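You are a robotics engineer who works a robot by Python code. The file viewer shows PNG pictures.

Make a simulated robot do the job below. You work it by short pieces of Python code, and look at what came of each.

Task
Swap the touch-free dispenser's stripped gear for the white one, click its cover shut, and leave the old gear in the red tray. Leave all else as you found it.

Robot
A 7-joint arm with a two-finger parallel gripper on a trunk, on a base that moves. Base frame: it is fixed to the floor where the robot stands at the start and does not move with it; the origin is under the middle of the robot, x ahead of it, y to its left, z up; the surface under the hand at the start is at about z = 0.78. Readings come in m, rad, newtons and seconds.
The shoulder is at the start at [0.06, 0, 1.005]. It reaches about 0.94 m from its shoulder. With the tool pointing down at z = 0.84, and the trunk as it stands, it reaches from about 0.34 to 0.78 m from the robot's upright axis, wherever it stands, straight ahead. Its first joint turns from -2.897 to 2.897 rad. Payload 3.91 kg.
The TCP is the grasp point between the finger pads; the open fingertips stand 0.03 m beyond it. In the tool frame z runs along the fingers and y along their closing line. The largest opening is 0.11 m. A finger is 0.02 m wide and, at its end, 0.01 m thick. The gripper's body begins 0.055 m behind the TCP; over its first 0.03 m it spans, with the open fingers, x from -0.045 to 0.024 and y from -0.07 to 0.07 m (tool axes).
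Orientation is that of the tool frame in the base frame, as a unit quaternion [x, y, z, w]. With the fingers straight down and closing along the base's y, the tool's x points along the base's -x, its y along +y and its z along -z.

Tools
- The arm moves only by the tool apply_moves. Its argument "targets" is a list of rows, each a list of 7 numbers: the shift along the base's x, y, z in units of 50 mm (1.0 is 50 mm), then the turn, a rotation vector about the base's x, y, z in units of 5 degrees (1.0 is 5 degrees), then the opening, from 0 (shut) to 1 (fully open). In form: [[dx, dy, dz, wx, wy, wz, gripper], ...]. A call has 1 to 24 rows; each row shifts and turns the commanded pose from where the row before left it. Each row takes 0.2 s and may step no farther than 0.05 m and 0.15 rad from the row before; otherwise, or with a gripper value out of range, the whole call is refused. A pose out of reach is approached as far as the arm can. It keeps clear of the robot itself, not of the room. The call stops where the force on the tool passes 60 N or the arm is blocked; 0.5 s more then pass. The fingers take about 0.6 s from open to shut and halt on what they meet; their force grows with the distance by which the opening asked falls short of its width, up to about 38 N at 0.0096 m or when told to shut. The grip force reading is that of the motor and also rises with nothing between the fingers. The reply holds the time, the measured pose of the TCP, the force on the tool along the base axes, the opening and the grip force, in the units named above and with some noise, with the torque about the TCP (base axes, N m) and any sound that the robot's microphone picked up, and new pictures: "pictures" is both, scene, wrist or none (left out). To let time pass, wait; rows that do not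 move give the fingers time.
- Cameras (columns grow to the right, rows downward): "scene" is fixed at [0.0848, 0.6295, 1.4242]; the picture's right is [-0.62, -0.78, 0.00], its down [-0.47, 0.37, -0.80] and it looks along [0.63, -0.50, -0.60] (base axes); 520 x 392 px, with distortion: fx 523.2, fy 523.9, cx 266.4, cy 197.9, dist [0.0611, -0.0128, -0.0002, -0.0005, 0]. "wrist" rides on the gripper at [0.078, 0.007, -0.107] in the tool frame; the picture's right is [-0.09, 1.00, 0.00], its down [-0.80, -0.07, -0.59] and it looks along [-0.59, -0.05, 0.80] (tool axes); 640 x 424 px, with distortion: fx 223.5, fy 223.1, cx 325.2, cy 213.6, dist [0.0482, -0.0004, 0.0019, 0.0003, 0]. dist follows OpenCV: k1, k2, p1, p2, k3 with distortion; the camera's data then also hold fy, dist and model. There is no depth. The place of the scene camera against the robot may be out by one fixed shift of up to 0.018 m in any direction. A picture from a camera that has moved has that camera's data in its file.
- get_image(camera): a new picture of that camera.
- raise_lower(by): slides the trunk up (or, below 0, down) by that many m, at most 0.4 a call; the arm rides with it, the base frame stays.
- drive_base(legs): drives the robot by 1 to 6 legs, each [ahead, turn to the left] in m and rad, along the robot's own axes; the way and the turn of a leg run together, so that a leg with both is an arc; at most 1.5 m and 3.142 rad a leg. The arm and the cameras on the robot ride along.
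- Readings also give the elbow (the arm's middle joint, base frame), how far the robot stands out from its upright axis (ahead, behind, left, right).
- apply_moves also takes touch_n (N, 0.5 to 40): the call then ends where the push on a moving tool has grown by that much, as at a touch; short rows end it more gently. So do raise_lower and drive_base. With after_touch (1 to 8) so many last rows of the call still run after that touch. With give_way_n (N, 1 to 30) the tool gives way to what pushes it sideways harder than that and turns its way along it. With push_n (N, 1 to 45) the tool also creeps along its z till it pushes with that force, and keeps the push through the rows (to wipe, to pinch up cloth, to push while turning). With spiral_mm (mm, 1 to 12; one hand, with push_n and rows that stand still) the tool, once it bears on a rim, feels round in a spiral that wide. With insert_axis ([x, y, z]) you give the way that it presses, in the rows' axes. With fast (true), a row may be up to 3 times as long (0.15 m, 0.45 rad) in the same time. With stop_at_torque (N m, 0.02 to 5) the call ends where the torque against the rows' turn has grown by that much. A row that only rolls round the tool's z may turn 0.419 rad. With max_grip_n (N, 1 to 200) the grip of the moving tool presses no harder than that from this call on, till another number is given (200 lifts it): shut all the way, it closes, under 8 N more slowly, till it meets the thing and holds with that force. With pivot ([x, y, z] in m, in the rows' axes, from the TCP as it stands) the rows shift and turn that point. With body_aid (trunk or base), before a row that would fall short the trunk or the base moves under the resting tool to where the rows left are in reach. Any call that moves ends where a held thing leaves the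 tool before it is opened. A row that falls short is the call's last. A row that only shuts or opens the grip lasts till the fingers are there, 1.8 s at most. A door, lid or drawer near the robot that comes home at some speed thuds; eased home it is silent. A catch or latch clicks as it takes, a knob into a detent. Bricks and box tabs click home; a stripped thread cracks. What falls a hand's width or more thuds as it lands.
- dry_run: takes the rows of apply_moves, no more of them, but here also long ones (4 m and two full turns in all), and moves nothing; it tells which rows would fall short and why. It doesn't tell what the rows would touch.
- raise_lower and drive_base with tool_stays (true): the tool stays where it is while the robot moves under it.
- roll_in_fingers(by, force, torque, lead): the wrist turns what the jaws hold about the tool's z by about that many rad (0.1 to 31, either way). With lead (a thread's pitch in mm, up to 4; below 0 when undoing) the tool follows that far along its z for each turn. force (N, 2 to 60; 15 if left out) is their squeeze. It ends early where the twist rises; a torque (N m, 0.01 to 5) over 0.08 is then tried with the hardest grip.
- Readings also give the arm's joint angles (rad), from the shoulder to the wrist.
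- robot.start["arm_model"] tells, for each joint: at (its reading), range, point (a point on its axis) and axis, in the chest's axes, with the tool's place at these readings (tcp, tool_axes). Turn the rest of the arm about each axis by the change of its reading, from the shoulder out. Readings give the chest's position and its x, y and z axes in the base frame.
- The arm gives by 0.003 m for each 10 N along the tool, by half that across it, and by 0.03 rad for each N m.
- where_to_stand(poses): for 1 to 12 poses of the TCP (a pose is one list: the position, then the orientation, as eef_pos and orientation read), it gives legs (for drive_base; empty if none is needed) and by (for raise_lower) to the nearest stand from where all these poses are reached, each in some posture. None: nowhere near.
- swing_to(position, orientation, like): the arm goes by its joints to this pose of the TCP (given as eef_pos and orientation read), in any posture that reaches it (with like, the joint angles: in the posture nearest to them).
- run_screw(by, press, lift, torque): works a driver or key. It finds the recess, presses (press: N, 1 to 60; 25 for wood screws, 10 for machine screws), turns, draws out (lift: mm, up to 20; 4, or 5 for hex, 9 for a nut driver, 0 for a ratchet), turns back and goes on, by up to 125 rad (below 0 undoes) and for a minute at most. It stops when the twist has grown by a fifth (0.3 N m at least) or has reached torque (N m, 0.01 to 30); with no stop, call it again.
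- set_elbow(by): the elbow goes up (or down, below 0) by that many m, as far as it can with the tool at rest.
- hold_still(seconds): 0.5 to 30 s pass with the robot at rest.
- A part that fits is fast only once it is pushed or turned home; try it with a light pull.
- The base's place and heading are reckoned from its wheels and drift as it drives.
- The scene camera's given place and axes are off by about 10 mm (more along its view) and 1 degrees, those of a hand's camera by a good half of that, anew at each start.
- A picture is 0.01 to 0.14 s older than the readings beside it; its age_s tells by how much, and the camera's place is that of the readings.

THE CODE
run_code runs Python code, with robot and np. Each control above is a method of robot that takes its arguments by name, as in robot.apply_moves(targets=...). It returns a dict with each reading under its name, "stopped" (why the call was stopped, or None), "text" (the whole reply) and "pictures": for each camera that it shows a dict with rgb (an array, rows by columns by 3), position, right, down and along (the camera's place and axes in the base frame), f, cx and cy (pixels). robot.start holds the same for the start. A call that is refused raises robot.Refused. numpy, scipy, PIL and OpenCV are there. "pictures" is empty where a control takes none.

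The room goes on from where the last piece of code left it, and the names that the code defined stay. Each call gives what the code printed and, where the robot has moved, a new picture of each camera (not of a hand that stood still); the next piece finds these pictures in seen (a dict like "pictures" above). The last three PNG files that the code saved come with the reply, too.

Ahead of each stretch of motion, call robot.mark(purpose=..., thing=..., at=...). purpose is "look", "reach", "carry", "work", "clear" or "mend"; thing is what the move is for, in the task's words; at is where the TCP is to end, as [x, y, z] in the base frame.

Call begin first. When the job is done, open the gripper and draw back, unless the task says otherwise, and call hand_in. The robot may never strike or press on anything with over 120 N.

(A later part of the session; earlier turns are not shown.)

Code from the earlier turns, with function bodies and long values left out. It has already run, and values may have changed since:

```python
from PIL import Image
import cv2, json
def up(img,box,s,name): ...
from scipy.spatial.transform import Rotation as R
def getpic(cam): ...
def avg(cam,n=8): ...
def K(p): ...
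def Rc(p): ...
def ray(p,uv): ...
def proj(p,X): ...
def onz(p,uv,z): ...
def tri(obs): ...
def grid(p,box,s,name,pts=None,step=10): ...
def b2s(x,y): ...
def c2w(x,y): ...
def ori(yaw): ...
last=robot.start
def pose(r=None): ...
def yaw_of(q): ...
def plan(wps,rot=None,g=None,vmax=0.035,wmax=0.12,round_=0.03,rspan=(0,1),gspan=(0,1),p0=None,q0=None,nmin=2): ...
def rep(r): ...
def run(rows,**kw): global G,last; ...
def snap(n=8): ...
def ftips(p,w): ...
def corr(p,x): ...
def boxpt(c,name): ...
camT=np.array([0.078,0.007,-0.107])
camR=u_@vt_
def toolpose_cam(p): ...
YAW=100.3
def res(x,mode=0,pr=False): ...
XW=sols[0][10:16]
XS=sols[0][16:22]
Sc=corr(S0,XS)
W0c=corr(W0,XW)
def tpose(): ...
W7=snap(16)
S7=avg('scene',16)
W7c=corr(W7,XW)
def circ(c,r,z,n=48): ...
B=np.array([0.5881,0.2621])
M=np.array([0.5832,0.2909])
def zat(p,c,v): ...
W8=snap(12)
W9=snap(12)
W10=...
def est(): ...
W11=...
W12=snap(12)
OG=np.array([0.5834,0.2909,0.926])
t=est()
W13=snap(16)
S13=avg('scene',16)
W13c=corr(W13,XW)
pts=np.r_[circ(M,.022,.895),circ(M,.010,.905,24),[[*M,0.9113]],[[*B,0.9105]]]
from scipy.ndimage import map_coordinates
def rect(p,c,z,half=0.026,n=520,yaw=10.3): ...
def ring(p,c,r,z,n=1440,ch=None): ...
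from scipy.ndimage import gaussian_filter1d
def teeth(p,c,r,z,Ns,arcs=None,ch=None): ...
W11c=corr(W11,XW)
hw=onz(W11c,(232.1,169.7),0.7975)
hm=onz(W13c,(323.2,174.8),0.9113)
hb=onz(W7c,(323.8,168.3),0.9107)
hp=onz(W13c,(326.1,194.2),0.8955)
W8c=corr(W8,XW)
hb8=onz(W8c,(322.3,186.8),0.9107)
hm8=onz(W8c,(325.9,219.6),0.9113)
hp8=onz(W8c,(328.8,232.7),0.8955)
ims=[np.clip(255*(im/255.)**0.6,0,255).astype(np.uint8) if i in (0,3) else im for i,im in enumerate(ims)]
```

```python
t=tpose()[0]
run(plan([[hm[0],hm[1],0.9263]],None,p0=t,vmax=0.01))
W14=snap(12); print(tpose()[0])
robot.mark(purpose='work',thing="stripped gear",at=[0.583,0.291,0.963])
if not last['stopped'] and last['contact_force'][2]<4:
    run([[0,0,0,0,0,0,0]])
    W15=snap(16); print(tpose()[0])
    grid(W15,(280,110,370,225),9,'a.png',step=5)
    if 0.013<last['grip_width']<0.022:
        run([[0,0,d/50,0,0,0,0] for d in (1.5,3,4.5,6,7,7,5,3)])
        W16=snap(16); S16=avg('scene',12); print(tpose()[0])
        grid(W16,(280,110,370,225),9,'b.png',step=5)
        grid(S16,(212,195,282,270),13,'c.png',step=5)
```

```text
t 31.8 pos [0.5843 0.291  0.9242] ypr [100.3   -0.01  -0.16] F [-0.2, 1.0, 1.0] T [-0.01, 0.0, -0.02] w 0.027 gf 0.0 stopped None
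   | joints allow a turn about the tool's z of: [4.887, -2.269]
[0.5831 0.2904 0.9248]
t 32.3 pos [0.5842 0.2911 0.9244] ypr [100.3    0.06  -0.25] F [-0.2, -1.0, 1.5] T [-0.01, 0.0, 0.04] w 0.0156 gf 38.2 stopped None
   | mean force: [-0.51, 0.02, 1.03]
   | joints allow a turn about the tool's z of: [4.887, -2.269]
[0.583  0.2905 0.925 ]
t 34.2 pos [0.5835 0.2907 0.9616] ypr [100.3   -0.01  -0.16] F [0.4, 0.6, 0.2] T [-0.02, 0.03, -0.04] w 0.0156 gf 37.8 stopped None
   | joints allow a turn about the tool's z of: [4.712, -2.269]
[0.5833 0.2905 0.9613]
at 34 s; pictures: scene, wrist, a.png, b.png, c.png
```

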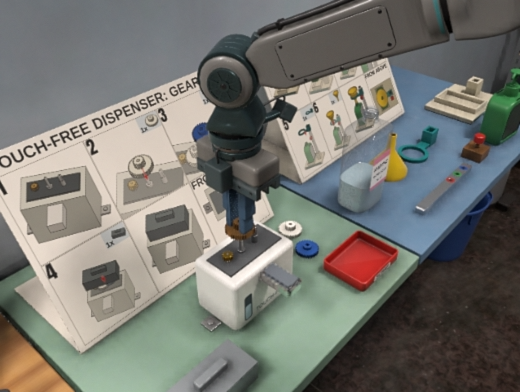

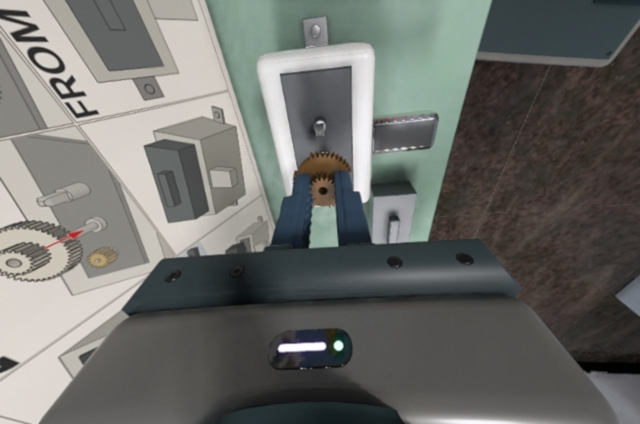

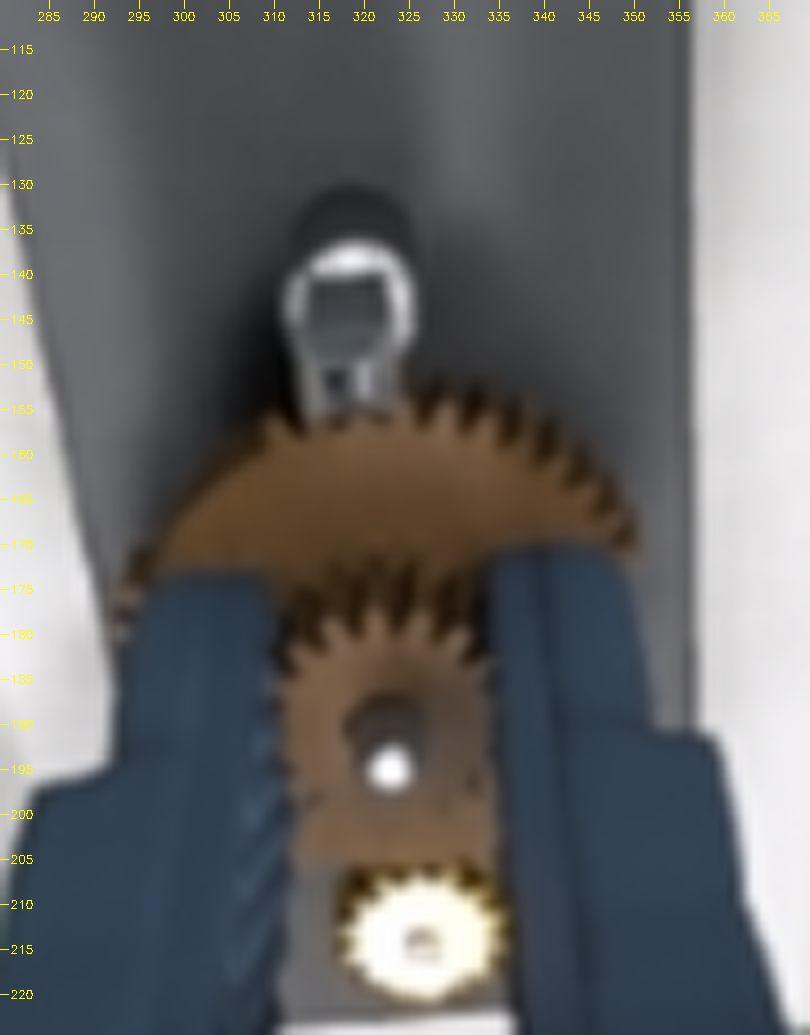

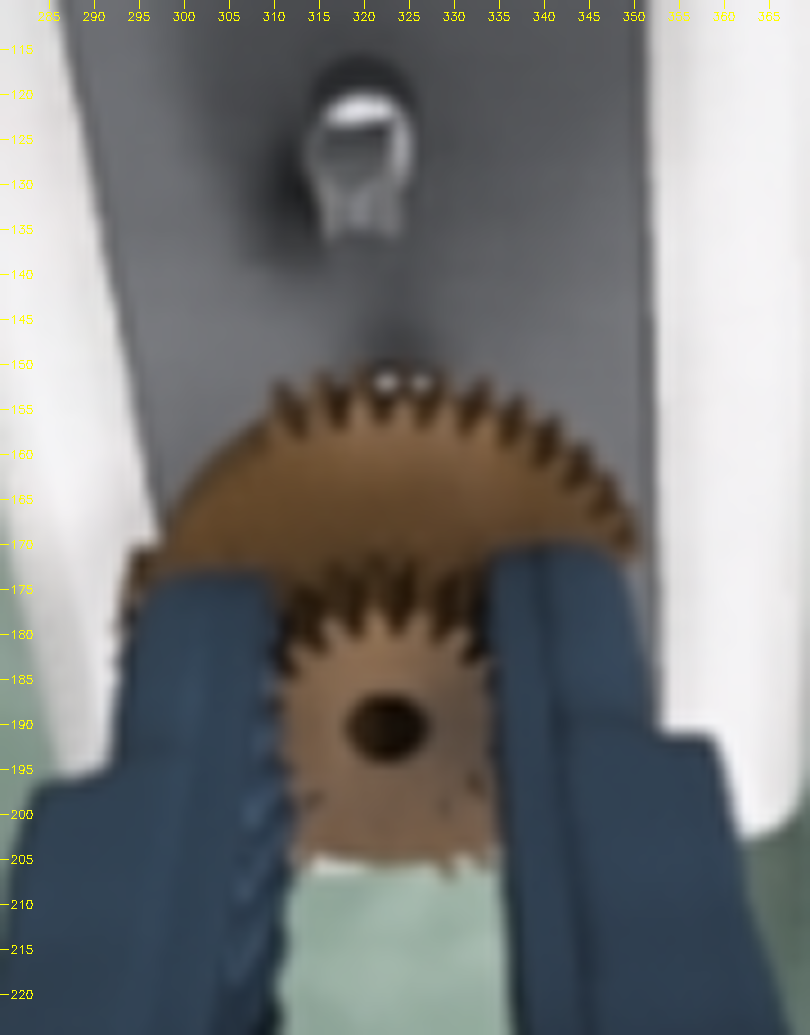

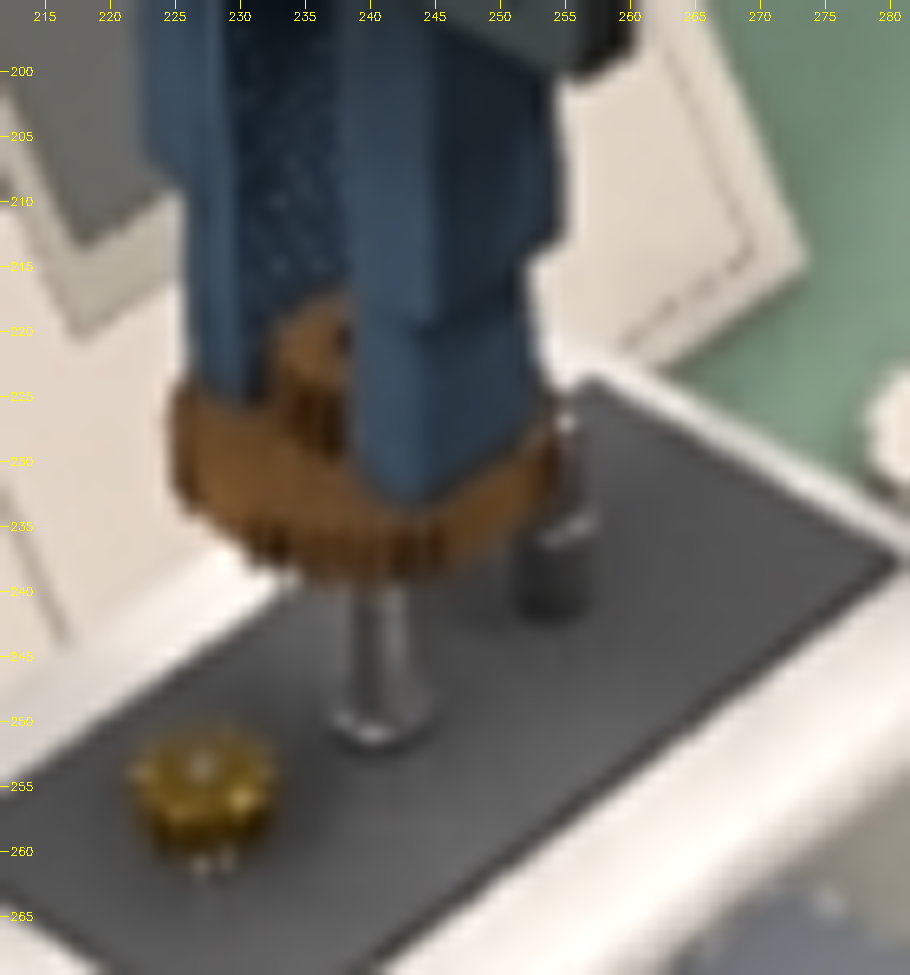

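```python
TP=np.array([0.522,0.087,0.821])
robot.mark(purpose='carry',thing="stripped gear",at=list(TP))
run(plan([[TP[0],TP[1],0.966],TP+[0,0,0.006]],None,p0=est(),round_=0.07))
if not last['stopped']:
    run([[0,0,-1.7/50,0,0,0,0]]*8,touch_n=2.5)
    print(tpose()[0])
    W17=snap(12); S17=avg('scene',12)
    grid(S17,(270,205,410,300),7,'a.png',step=10)
```

```text
t 37.0 pos [0.5225 0.0855 0.8266] ypr [100.3   -0.01  -0.16] F [0.7, 0.4, 0.2] T [-0.01, 0.0, 0.0] w 0.0156 gf 38.5 stopped None
   | joints allow a turn about the tool's z of: [5.411, -2.269]
t 38.5 pos [0.5237 0.0859 0.8205] ypr [100.3   -0.01  -0.16] F [-0.5, 0.7, 0.1] T [0.01, -0.03, 0.0] w 0.0156 gf 38.0 stopped stopped in row 5: the force on the tool changed by as much as was asked; the commanded pose now lies on the row's line, as far along as the tool got
   | joints allow a turn about the tool's z of: [5.411, -2.269]
   | stopped in row 5: the force on the tool changed by as much as was asked; the commanded pose now lies on the row's line, as far along as the tool got
[0.5215 0.0872 0.8224]
at 38 s; pictures: scene, wrist, a.png
```

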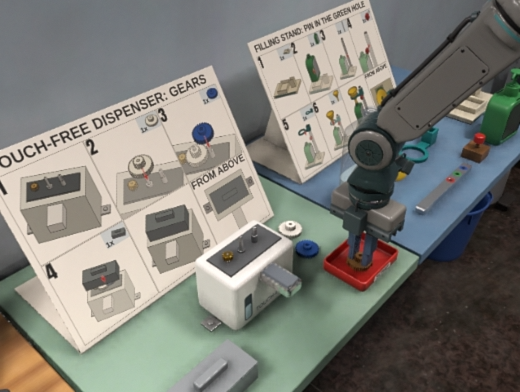

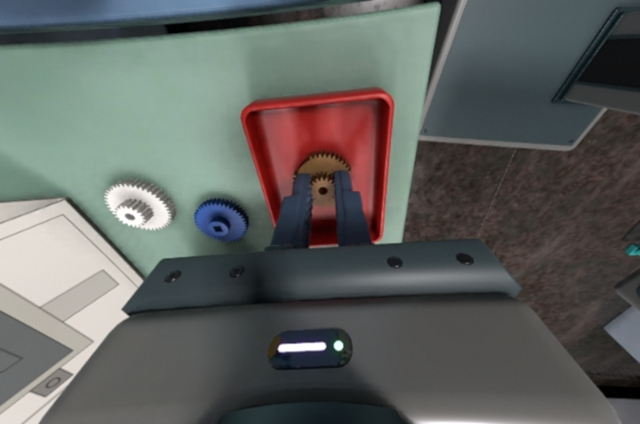

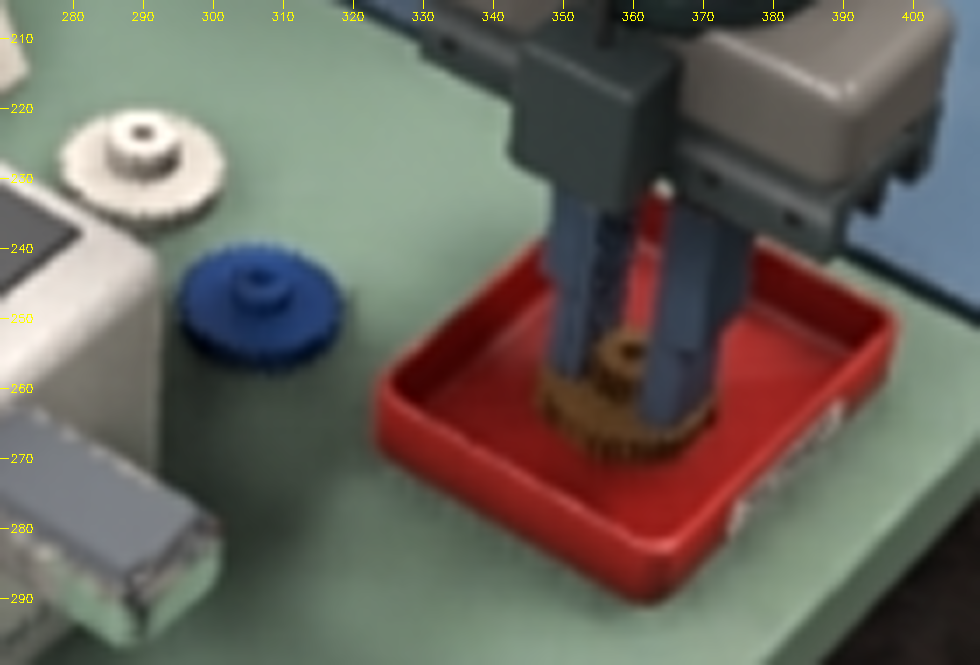

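```python
W17c=corr(W17,XW)
cBR,e=tri([(W11c,(158.5,151.3)),(W17c,(66,198)),(W0c,(395.5,221)),(Sc,(273.6,214.8))]); print(cBR,e)
cBL=onz(Sc,(82,353),cBR[2]); u=(cBL-cBR)/np.linalg.norm(cBL-cBR)
d=ray(Sc,(212,66)); s=((cBR-Sc['position'])@u)/(d@u); top=Sc['position']+s*d; print(top,np.degrees(np.arctan2(np.linalg.norm((top-cBR)[:2]),top[2]-cBR[2])))
print(tri([(W11c,(232.1,169.7)),(W17c,(130.6,215.8)),(Sc,(289.9,223.5)),(W0c,(399.8,204.6))]))
S17c=corr(avg('scene',16),XS)
grid(S17c,(215,215,270,270),16,'a.png',step=5,pts=proj(S17c,[[*M,.9113],[*B,.9107],[*M,.8868],[*B,.897]]))
```

```text
[0.7133 0.1224 0.7848] [array([-3.4,  1.2]), array([-2.7,  1.1]), array([-0.6, -1.3]), array([-0. ,  0.3])]
[0.8584 0.1492 1.0456] 29.49359090706784
(array([0.6624, 0.1239, 0.7975]), [array([-1.2,  0.9]), array([-2.1, -0.3]), array([0.2, 0.1]), array([ 0.1, -0.7])])
at 38 s; pictures: a.png
```

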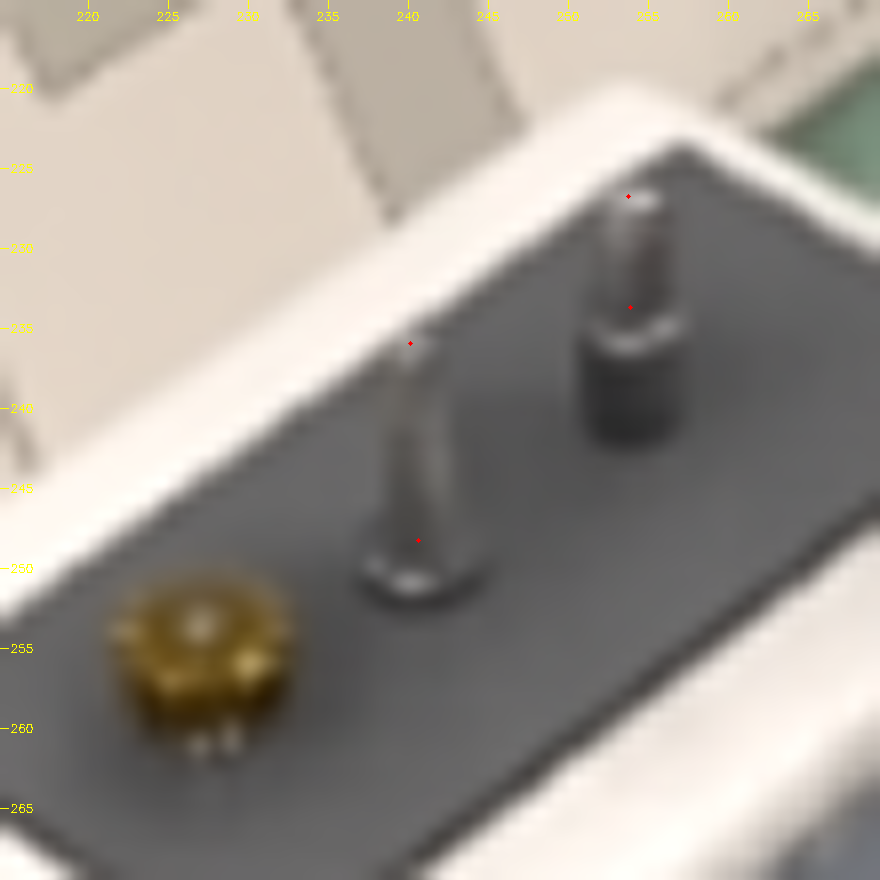

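```python
robot.mark(purpose='clear',thing="stripped gear",at=[0.522,0.087,0.85])
run([[0,0,0,0,0,0,0.25]])
WG=np.array([0.662,0.1236,0.8185])
robot.mark(purpose='reach',thing="white gear",at=list(WG))
t=est()
rows=plan([[t[0],t[1],0.865],[WG[0]-.004,WG[1],0.858],[WG[0],WG[1],0.84]],ori(83.7),p0=t,round_=0.025,rspan=(0.2,0.9),vmax=0.028)
run(rows)
W18=snap(16); t=tpose()[0]; print(t)
W18c=corr(W18,XW)
grid(W18,(280,120,400,225),8,'a.png',step=5,pts=proj(W18c,[[t[0],t[1],0.7975]]))
```

```text
t 39.0 pos [0.5237 0.086  0.8204] ypr [100.3    0.06  -0.25] F [0.1, -0.1, 1.1] T [0.0, -0.04, 0.02] w 0.0276 gf 0.1 stopped None
   | mean force: [-0.3, -0.09, 0.27]
   | joints allow a turn about the tool's z of: [5.411, -2.269]
t 41.4 pos [0.6619 0.124  0.8409] ypr [83.68 -0.16 -0.01] F [-0.9, -0.1, -0.4] T [-0.02, 0.0, -0.01] w 0.0276 gf 0.1 stopped None
   | joints allow a turn about the tool's z of: [4.887, -2.269]
[0.6616 0.1248 0.8409]
at 41 s; pictures: scene, wrist, a.png
```

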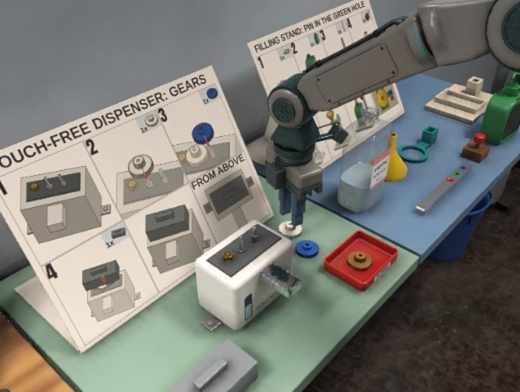

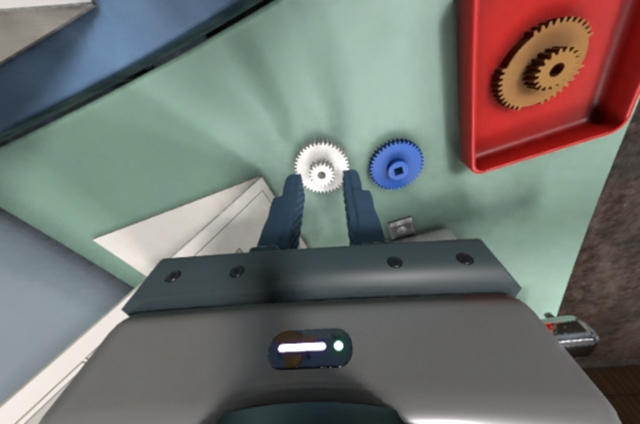

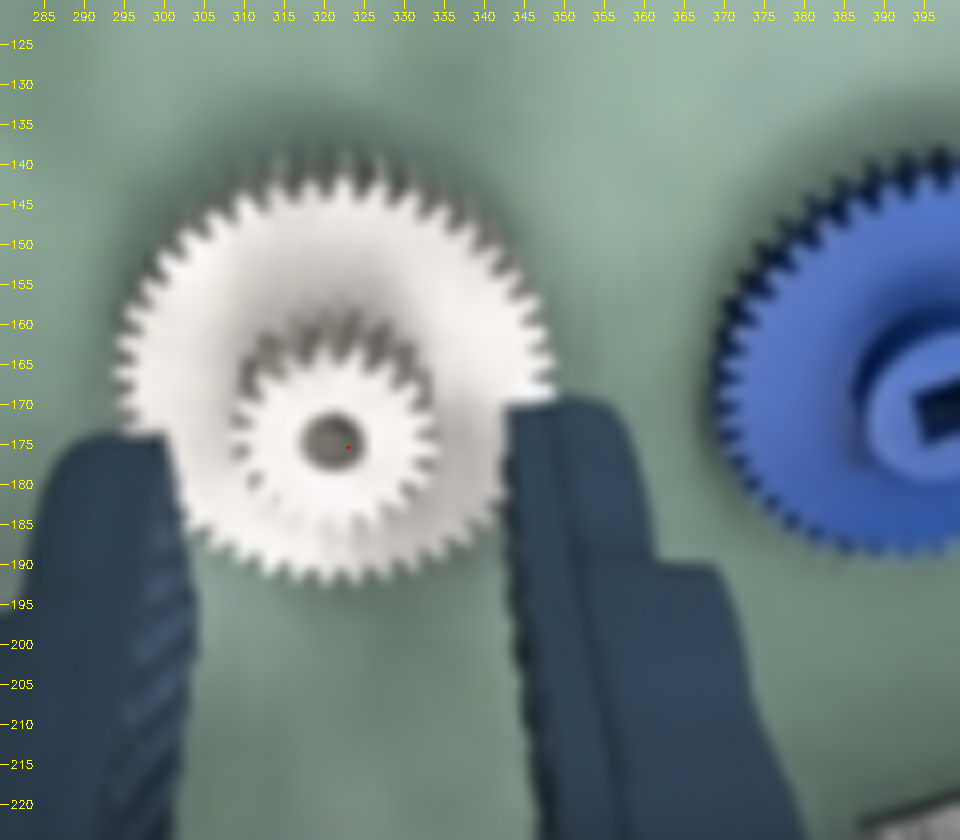

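```python
def blob(p,uv,r,dark=True,ch=None):
    g=p['rgb'].astype(float); g=g.mean(2) if ch is None else g@np.array(ch,float)
    u,v=uv
    for _ in range(5):
        d=np.arange(-r,r+.01,.25); U,V=np.meshgrid(u+d,v+d); m=(U-u)**2+(V-v)**2<=r*r
        I=map_coordinates(g,[V,U],order=3); I=-I if dark else I
        lo,hi=np.percentile(I[m],15),np.percentile(I[m],90)
        w=np.clip((I-lo)/(hi-lo)*2.5-0.75,0,1)*m
        u,v=(w*U).sum()/w.sum(),(w*V).sum()/w.sum()
    return np.array([u,v])
h=blob(W18,(321.2,174.7),6.5); hw=onz(W18c,h,0.7978); print(h,hw)
print('brown hole in hand',blob(W16,(322.6,190.4),6.5))
run(plan([[hw[0],hw[1],0.8186]],None,p0=t,vmax=0.009))
if not last['stopped'] and last['contact_force'][2]<4:
    run([[0,0,0,0,0,0,0]])
    W19=snap(16); print(tpose()[0]); print('white hole in hand',blob(W19,(322.6,190.4),6.5))
    grid(W19,(280,135,370,225),9,'a.png',step=5)
```

```text
[321.2555 174.8053] [0.6627 0.1239 0.7978]
brown hole in hand [322.8274 190.4807]
t 42.4 pos [0.6622 0.123  0.8176] ypr [83.68 -0.16 -0.01] F [-0.4, -0.1, 1.2] T [-0.02, 0.0, 0.0] w 0.0276 gf 0.3 stopped None
   | joints allow a turn about the tool's z of: [4.887, -2.269]
t 43.0 pos [0.6623 0.1227 0.8184] ypr [83.68 -0.16 -0.01] F [0.9, -0.3, 1.4] T [-0.01, 0.01, -0.01] w 0.0156 gf 37.8 stopped None
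   | mean force: [0.13, 0.26, 0.55]
   | joints allow a turn about the tool's z of: [4.887, -2.269]
[0.6618 0.123  0.8192]
white hole in hand [323.3783 192.4141]
at 43 s; pictures: scene, wrist, a.png
```

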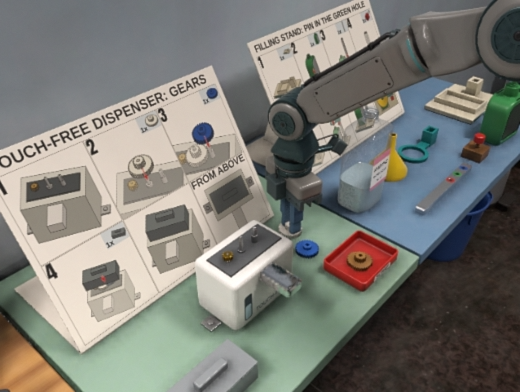

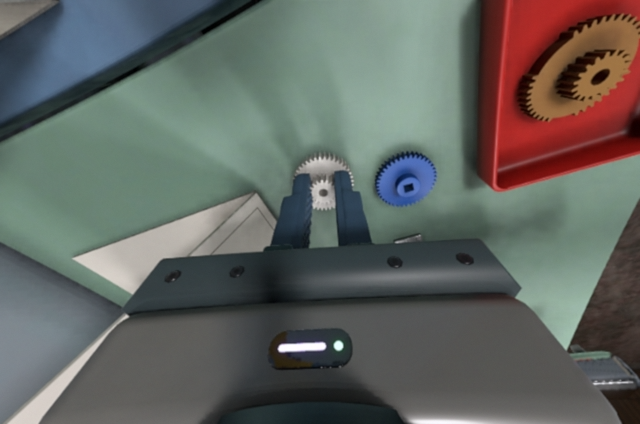

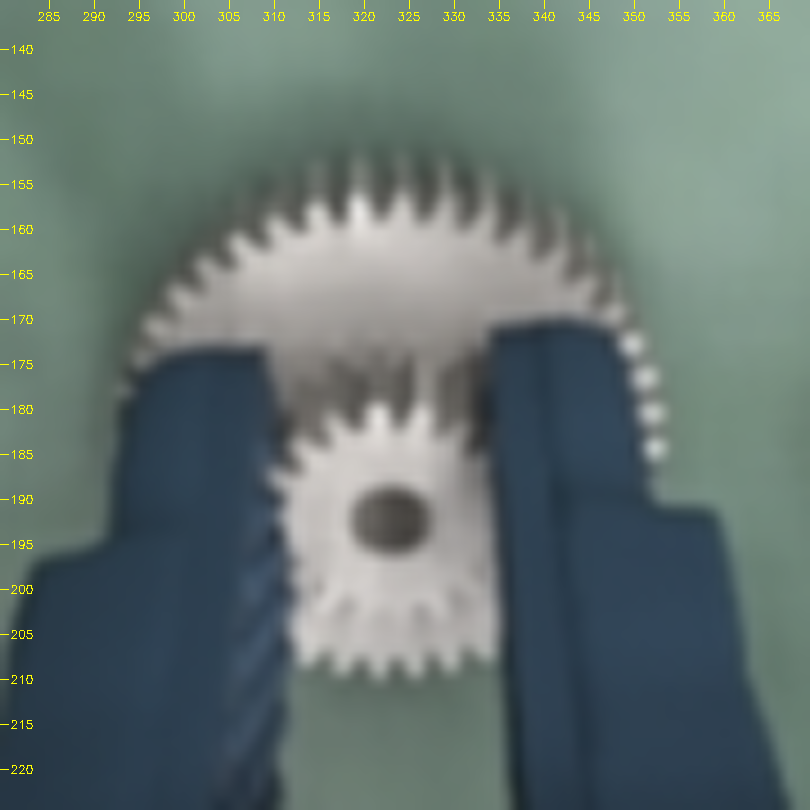

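```python
def inhand(p,uv,ztool):
    pc=corr(p,XW); t,Rt=toolpose_cam(p)
    o=Rt.T@(pc['position']-t); d=Rt.T@ray(pc,uv)
    return o+d*(ztool-o[2])/d[2]
ob=inhand(W16,(322.83,190.48),0.020); ow=inhand(W19,(323.3,192.41),0.020); print(ob,ow)
Mx=np.array([0.5829,0.2906])
off=ori(YAW).apply(ow)[:2]
tgt=np.r_[Mx-off,0.9545]; print(tgt)
robot.mark(purpose='carry',thing="white gear",at=[tgt[0],tgt[1],0.925])
t=est()
run(plan([[t[0]-.005,t[1],0.97],[tgt[0],tgt[1]-.004,0.968],tgt],ori(YAW),p0=t,round_=0.06,rspan=(0.1,0.85)))
W20=snap(16); S20=avg('scene',16); print(tpose()[0],blob(W20,(323.3,192.4),6.5))
grid(W20,(270,55,380,225),6,'a.png',step=10)
grid(S20,(212,195,282,270),13,'c.png',step=5)
```

```text
[0.0009 0.0001 0.02  ] [-0.0007  0.0003  0.02  ]
[0.5833 0.29   0.9545]
t 45.9 pos [0.5835 0.2897 0.9545] ypr [100.3   -0.01  -0.16] F [0.7, 0.5, -1.1] T [-0.02, -0.03, 0.0] w 0.0156 gf 37.4 stopped None
   | joints allow a turn about the tool's z of: [4.712, -2.269]
[0.5832 0.2909 0.953 ] [323.2558 192.3916]
at 46 s; pictures: scene, wrist, a.png, c.png
```

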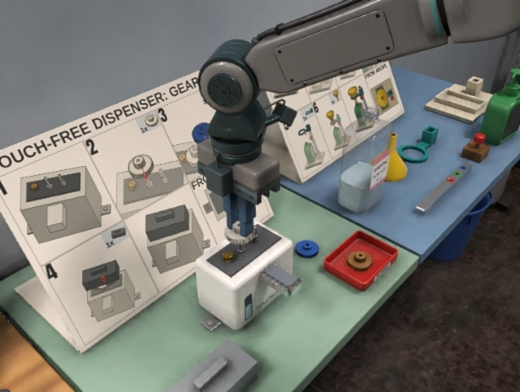

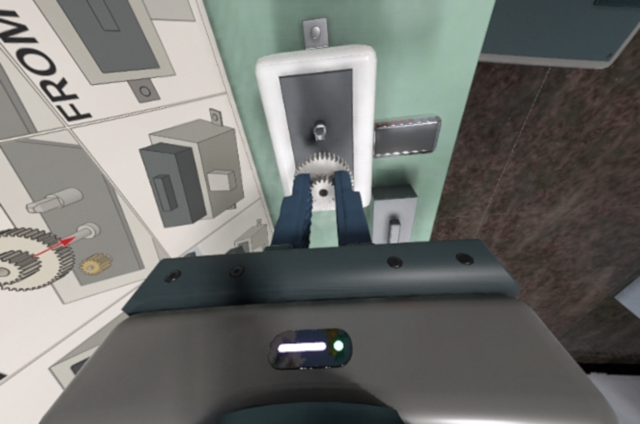

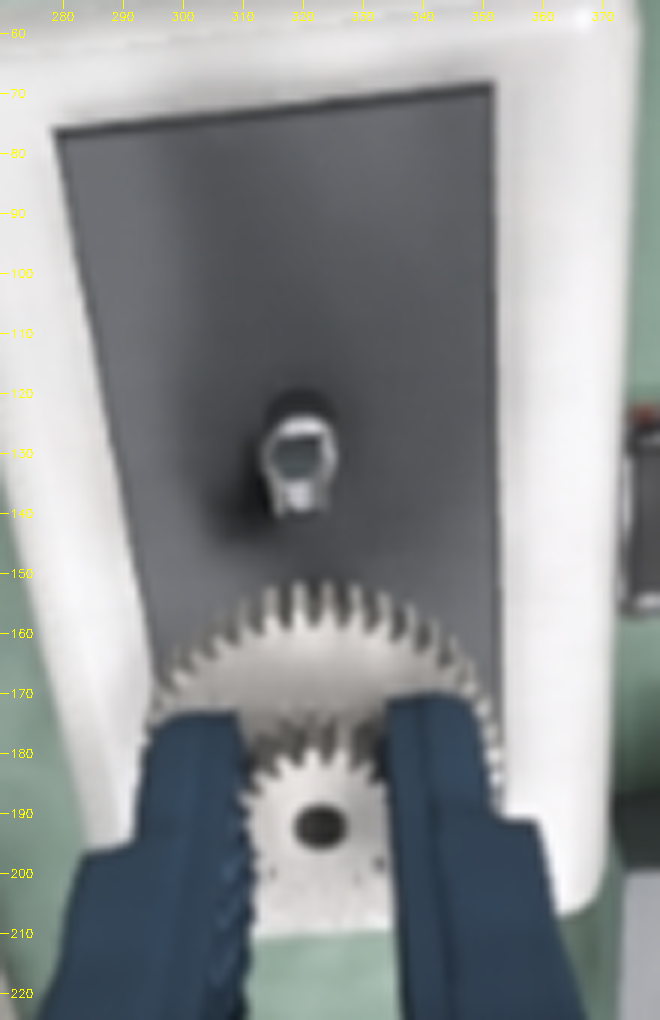

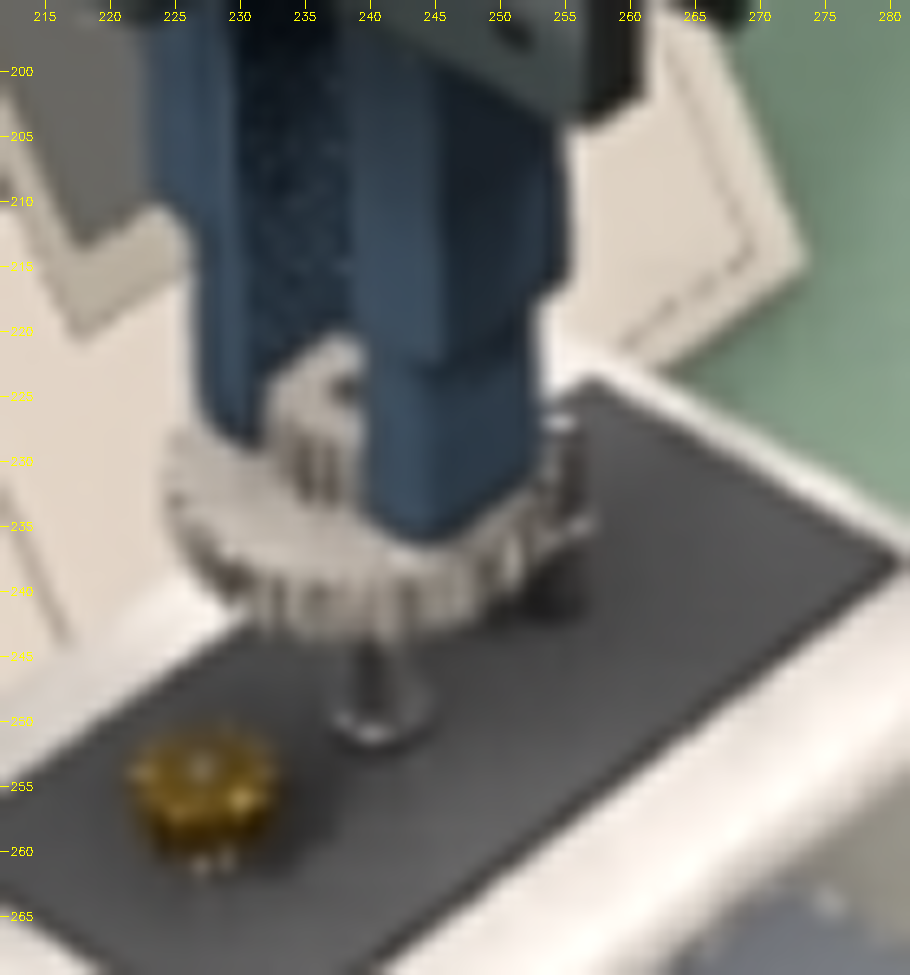

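```python
from scipy.ndimage import gaussian_filter
def camat(t,q,p):
    c=dict(p); c['position']=np.array(t)+q.apply(camT); c['right'],c['down'],c['along']=(q.as_matrix()@camR).T
    return corr(c,XW)
def edge_pts(p,c,A,Bp,n=20,w=2.5):
    g=gaussian_filter(p['rgb'].astype(float).mean(2),0.5); out=[]
    for s in np.linspace(0,1,n):
        X=A+(Bp-A)*s; uv=proj(c,X)[0]; tv=proj(c,X+(Bp-A)*.01)[0]-uv; tv/=np.linalg.norm(tv); nv=np.array([-tv[1],tv[0]])
        d=np.arange(-w,w+.01,.1); I=np.mean([map_coordinates(g,[uv[1]+nv[1]*d+tv[1]*k,uv[0]+nv[0]*d+tv[0]*k],order=3) for k in (-1,0,1)],0)
        gr=np.abs(np.gradient(I)); ww=np.clip(gr-gr.max()*.5,0,None)
        out.append(uv+nv*(ww@d)/ww.sum())
    return np.array(out)
a=np.radians(10.45); e1=np.array([np.cos(a),np.sin(a),0]); e2=np.array([-np.sin(a),np.cos(a),0])
def PL(b,l,z): return np.array([0.5843,0.2830,z])+b*e1+l*e2
# plate edges (back, front, right end), the housing's left end
def edges(hw=0.0255,hl=0.0575):
    return [(PL(hw,-.053,.8812),PL(hw,-.005,.8812)),(PL(-hw,-.053,.8812),PL(-hw,-.005,.8812)),(PL(.021,-hl,.8805),PL(-.021,-hl,.8805))]
for nm,p in (('W13',W13),('W15',W15),('W16',W16),('W20',W20),('W8',W8),('W9',W9),('W10',W10),('W7',W7)):
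    t,Rt=toolpose_cam(p); c=camat(t,ori(100.3)*R.from_euler('x',0),p); c=corr(p,XW)
    o=[]
    for (A,Bp),ax in zip(edges(),(e1,e1,e2)):
        if nm in('W8','W9','W10','W7') and ax is e1: Bp=A+(Bp-A)*.25
        uv=edge_pts(p,c,A,Bp,w=3.5); X=np.array([onz(c,x,A[2]) for x in uv]); dd=(X-PL(0,0,0))@ax
        o.append((round(np.median(dd)*1e3,2),round(dd.std()*1e3,2)))
    print(nm,t,yaw_of(R.from_matrix(Rt)).round(2),[(float(a),float(b)) for a,b in o],'mid',round((o[0][0]+o[1][0])/2,2),'width',round(o[0][0]-o[1][0],2))
```

```text
W13 [0.5828 0.291  0.9555] [100.38  -0.08  -0.15] [(25.65, 0.07), (-26.06, 0.04), (-56.17, 0.07)] mid -0.21 width 51.71
W15 [0.583  0.2905 0.925 ] [100.32  -0.06  -0.15] [(25.54, 0.05), (-25.65, 0.06), (-57.0, 0.06)] mid -0.05 width 51.19
W16 [0.5833 0.2905 0.9613] [100.23  -0.08  -0.19] [(25.89, 0.06), (-25.76, 0.09), (-57.26, 0.05)] mid 0.06 width 51.65
W20 [0.5832 0.2909 0.953 ] [100.3   -0.01  -0.21] [(25.41, 0.07), (-25.67, 0.06), (-56.07, 0.04)] mid -0.13 width 51.08
W8 [0.5876 0.2629 0.9352] [100.3   -0.01  -0.12] [(25.49, 0.06), (-25.85, 0.02), (-56.24, 0.06)] mid -0.18 width 51.34
W9 [0.589  0.2617 0.9355] [100.18  -0.13  -0.22] [(26.53, 0.06), (-24.95, 0.04), (-56.95, 0.06)] mid 0.79 width 51.48
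W10 [0.5877 0.2633 0.9624] [100.25  -0.08  -0.2 ] [(25.31, 0.06), (-26.05, 0.02), (-55.45, 0.05)] mid -0.37 width 51.36
W7 [0.5892 0.2603 0.9709] [100.35  -0.2   -0.04] [(26.35, 0.08), (-25.21, 0.05), (-55.55, 0.09)] mid 0.57 width 51.56
at 46 s; pictures: none, as the robot has not moved
```

```python
robot.mark(purpose='work',thing="white gear",at=[0.583,0.2895,0.925])
d=(-0.001*e2-0.0002*e1)/.05
rows=[[d[0],d[1],-1.5/50,0,0,0,0]]+[[0,0,-x/50,0,0,0,0] for x in (2,2,2.5,3,3.5,3.5,3.5,3,2.5,2,2,2,2,1.5)]
run(rows,touch_n=5)
W21=snap(16); S21=avg('scene',16); print(tpose()[0],blob(W21,(323.3,192.4),6.5))
grid(W21,(280,110,370,225),9,'a.png',step=5)
grid(S21,(212,205,282,270),13,'c.png',step=5)
```

```text
t 49.2 pos [0.5821 0.288  0.9245] ypr [100.3   -0.01  -0.16] F [0.4, -0.4, 0.5] T [0.01, 0.02, 0.0] w 0.0156 gf 37.6 stopped stopped in row 14: the force on the tool changed by as much as was asked; the commanded pose now lies on the row's line, as far along as the tool got
   | joints allow a turn about the tool's z of: [4.887, -2.269]
   | stopped in row 14: the force on the tool changed by as much as was asked; the commanded pose now lies on the row's line, as far along as the tool got
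[0.5838 0.2885 0.9261] [323.5896 191.8596]
at 49 s; pictures: scene, wrist, a.png, c.png
```

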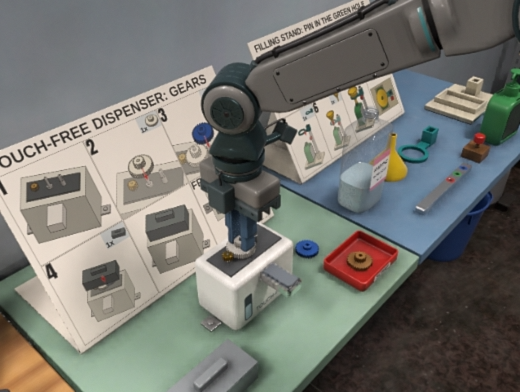

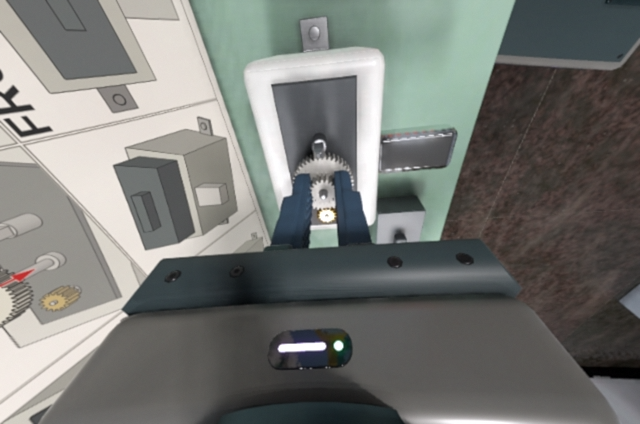

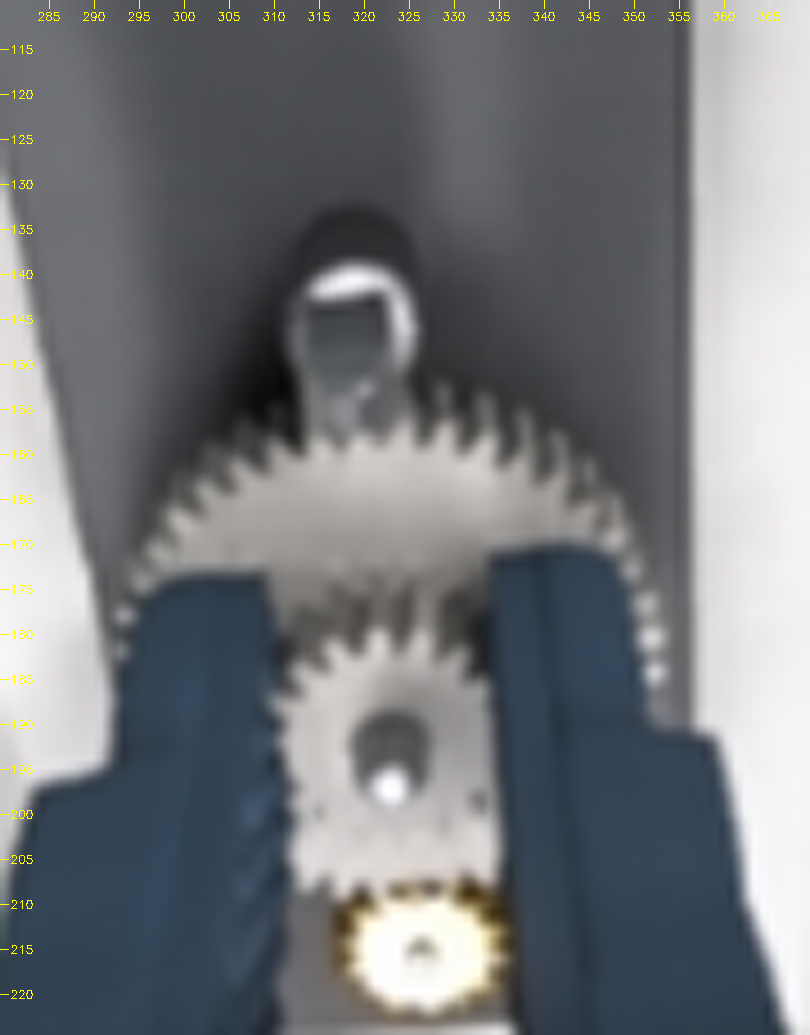

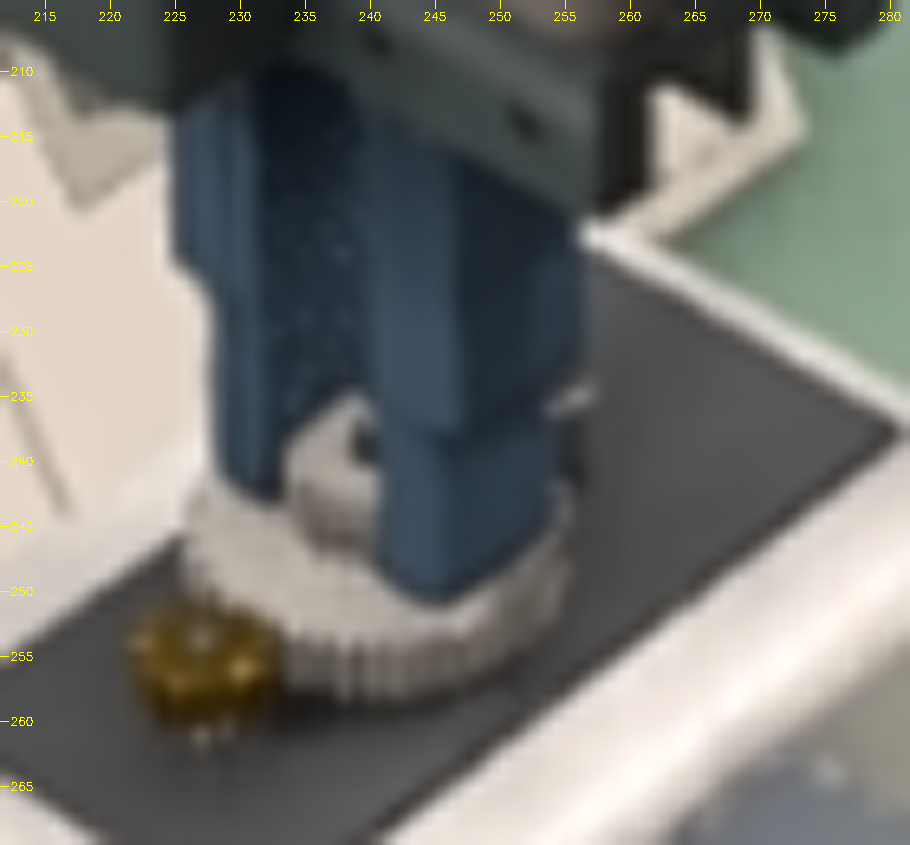

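```python
robot.mark(purpose='clear',thing="white gear",at=[0.583,0.289,0.955])
run([[0,0,0,0,0,0,0.23]])
robot.mark(purpose='reach',thing="blue gear",at=[0.6034,0.1343,0.8178])
t=est()
run(plan([[t[0],t[1],0.972],[0.6034,0.1343,0.965],[0.6034,0.1343,0.836]],None,p0=t,round_=0.04))
W22=snap(16); S22=avg('scene',16); t=tpose()[0]; print(t)
W22c=corr(W22,XW)
grid(W22,(280,130,370,225),9,'a.png',step=5,pts=proj(W22c,[[t[0],t[1],0.7935]]))
Image.fromarray(np.hstack([cv2.resize(p['rgb'][215:270,212:272],None,fx=10,fy=10,interpolation=cv2.INTER_CUBIC) for p in (S7,S22)])).save('b.png')
```

```text
t 49.7 pos [0.5822 0.2882 0.9243] ypr [100.3    0.15  -0.18] F [1.0, 0.6, 0.5] T [-0.01, -0.01, 0.02] w 0.0259 gf 0.1 stopped None
   | mean force: [-0.24, -0.12, 0.46]
   | joints allow a turn about the tool's z of: [4.887, -2.269]
t 52.4 pos [0.6036 0.1333 0.8366] ypr [100.39  -0.01  -0.16] F [-0.7, 0.9, 0.2] T [0.06, 0.04, -0.03] w 0.0259 gf 0.1 stopped None
   | joints allow a turn about the tool's z of: [5.236, -2.269]
[0.605  0.1357 0.8357]
at 52 s; pictures: scene, wrist, a.png, b.png
```

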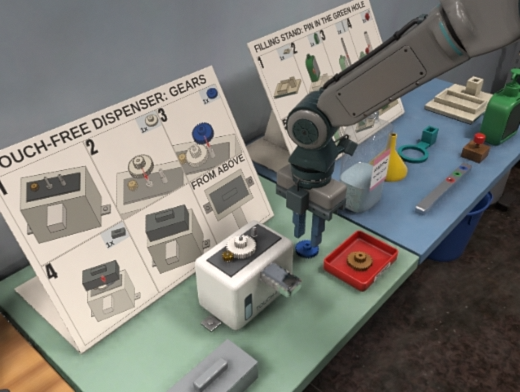

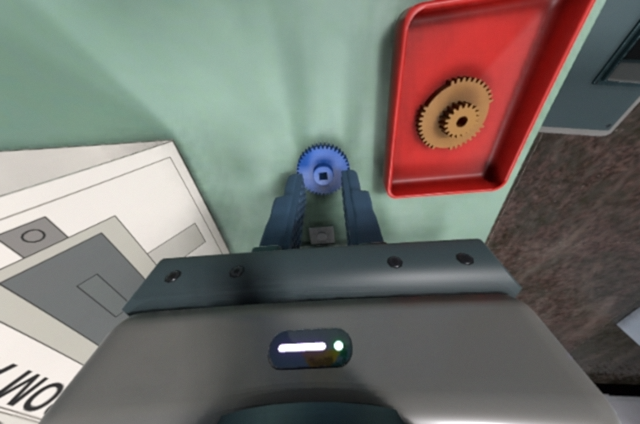

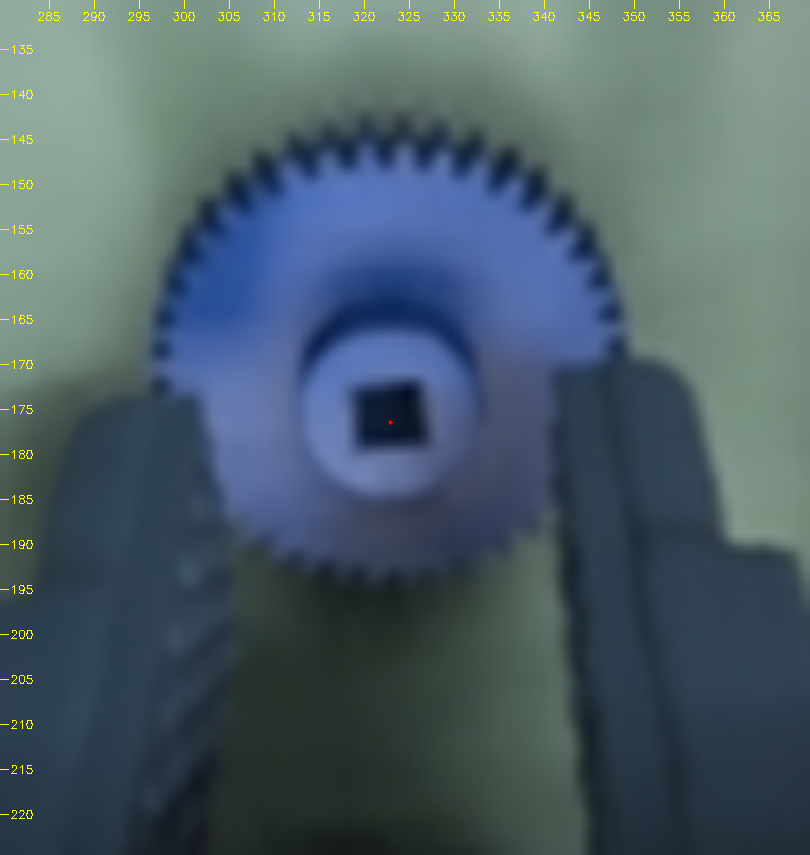

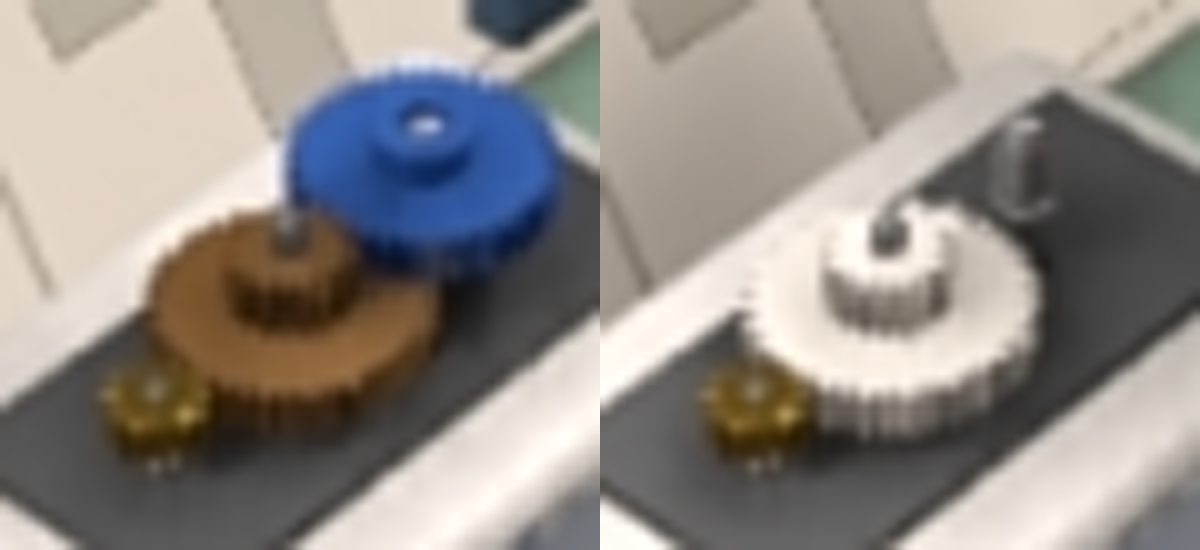

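```python
t=est()
run(plan([[t[0],t[1],0.8178]],None,p0=t,vmax=0.008))
assert not last['stopped'] and last['contact_force'][2]<5
run([[0,0,0,0,0,0,0]])
W23=snap(16); h23=blob(W23,(322.8,188),6.5); h10=blob(W10,(322.8,188),6.5); print(h23,h10,tpose()[0])
assert 0.012<last['grip_width']<0.016
o10=inhand(W10,h10,0.024); o23=inhand(W23,h23,0.024); print(o10,o23)
Bx=np.array([0.5882,0.2620])
tgt=np.r_[Bx-ori(YAW).apply(o23)[:2],0.9535]; print(tgt)
robot.mark(purpose='carry',thing="blue gear",at=[tgt[0],tgt[1],0.935])
t=est()
run(plan([[t[0],t[1],0.968],[tgt[0],tgt[1]-.004,0.966],tgt],None,p0=t,round_=0.05))
W24=snap(16); S24=avg('scene',16); h24=blob(W24,h23,6.5); print(tpose()[0],h24)
def locate(p,short=True):
    t,Rt=toolpose_cam(p); c=corr(p,XW); o=[]
    for (A,Bp),ax in zip(edges(),(e1,e1,e2)):
        if short and ax is e1: Bp=A+(Bp-A)*.25
        uv=edge_pts(p,c,A,Bp,w=3.5); X=np.array([onz(c,x,A[2]) for x in uv]); o.append(np.median((X-PL(0,0,0))@ax))
    rel=t-PL(0,0,0)
    return np.array([rel@e1-(o[0]+o[1])/2,rel@e2-o[2],t[2],o[0]-o[1]])*1e3
for nm,p in (('W7',W7),('W8',W8),('W9',W9),('W10',W10),('W24',W24)): print(nm,locate(p))
print(inhand(W24,h24,0.024))
Image.fromarray(np.hstack([cv2.resize(p['rgb'][105:230,280:370],None,fx=7,fy=7,interpolation=cv2.INTER_CUBIC) for p in (W10,W24)])).save('a.png')
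```

```text
t 53.5 pos [0.6043 0.1355 0.8181] ypr [100.23  -0.1   -0.23] F [-0.4, 0.2, -0.1] T [0.03, -0.01, 0.04] w 0.0259 gf 0.0 stopped None
   | joints allow a turn about the tool's z of: [5.236, -2.269]
t 54.0 pos [0.6043 0.1356 0.8182] ypr [100.23  -0.1   -0.23] F [-0.2, -0.4, 0.5] T [0.01, 0.02, 0.02] w 0.0144 gf 38.1 stopped None
   | mean force: [0.1, 0.03, 0.31]
   | joints allow a turn about the tool's z of: [5.236, -2.269]
[322.8764 187.8091] [322.6497 188.201 ] [0.6039 0.1357 0.8181]
[ 0.0003 -0.0001  0.024 ] [0.0006 0.0001 0.024 ]
[0.5882 0.2626 0.9535]
t 56.5 pos [0.5883 0.2617 0.9514] ypr [100.23  -0.03  -0.32] F [-0.3, -0.8, 0.2] T [0.03, -0.02, 0.01] w 0.0141 gf 38.0 stopped None
   | joints allow a turn about the tool's z of: [4.887, -2.269]
[0.5878 0.2622 0.9526] [322.8282 187.5763]
W7 [  0.1728  32.3436 970.9235  51.5596]
W8 [ -0.2556  35.8534 935.2366  51.3397]
W9 [  0.0181  35.1373 935.4866  51.4807]
W10 [  0.1035  35.4956 962.4201  51.358 ]
W24 [ -0.3273  35.2332 952.6393  51.2776]
[0.0008 0.0001 0.024 ]
at 56 s; pictures: scene, wrist, a.png
```

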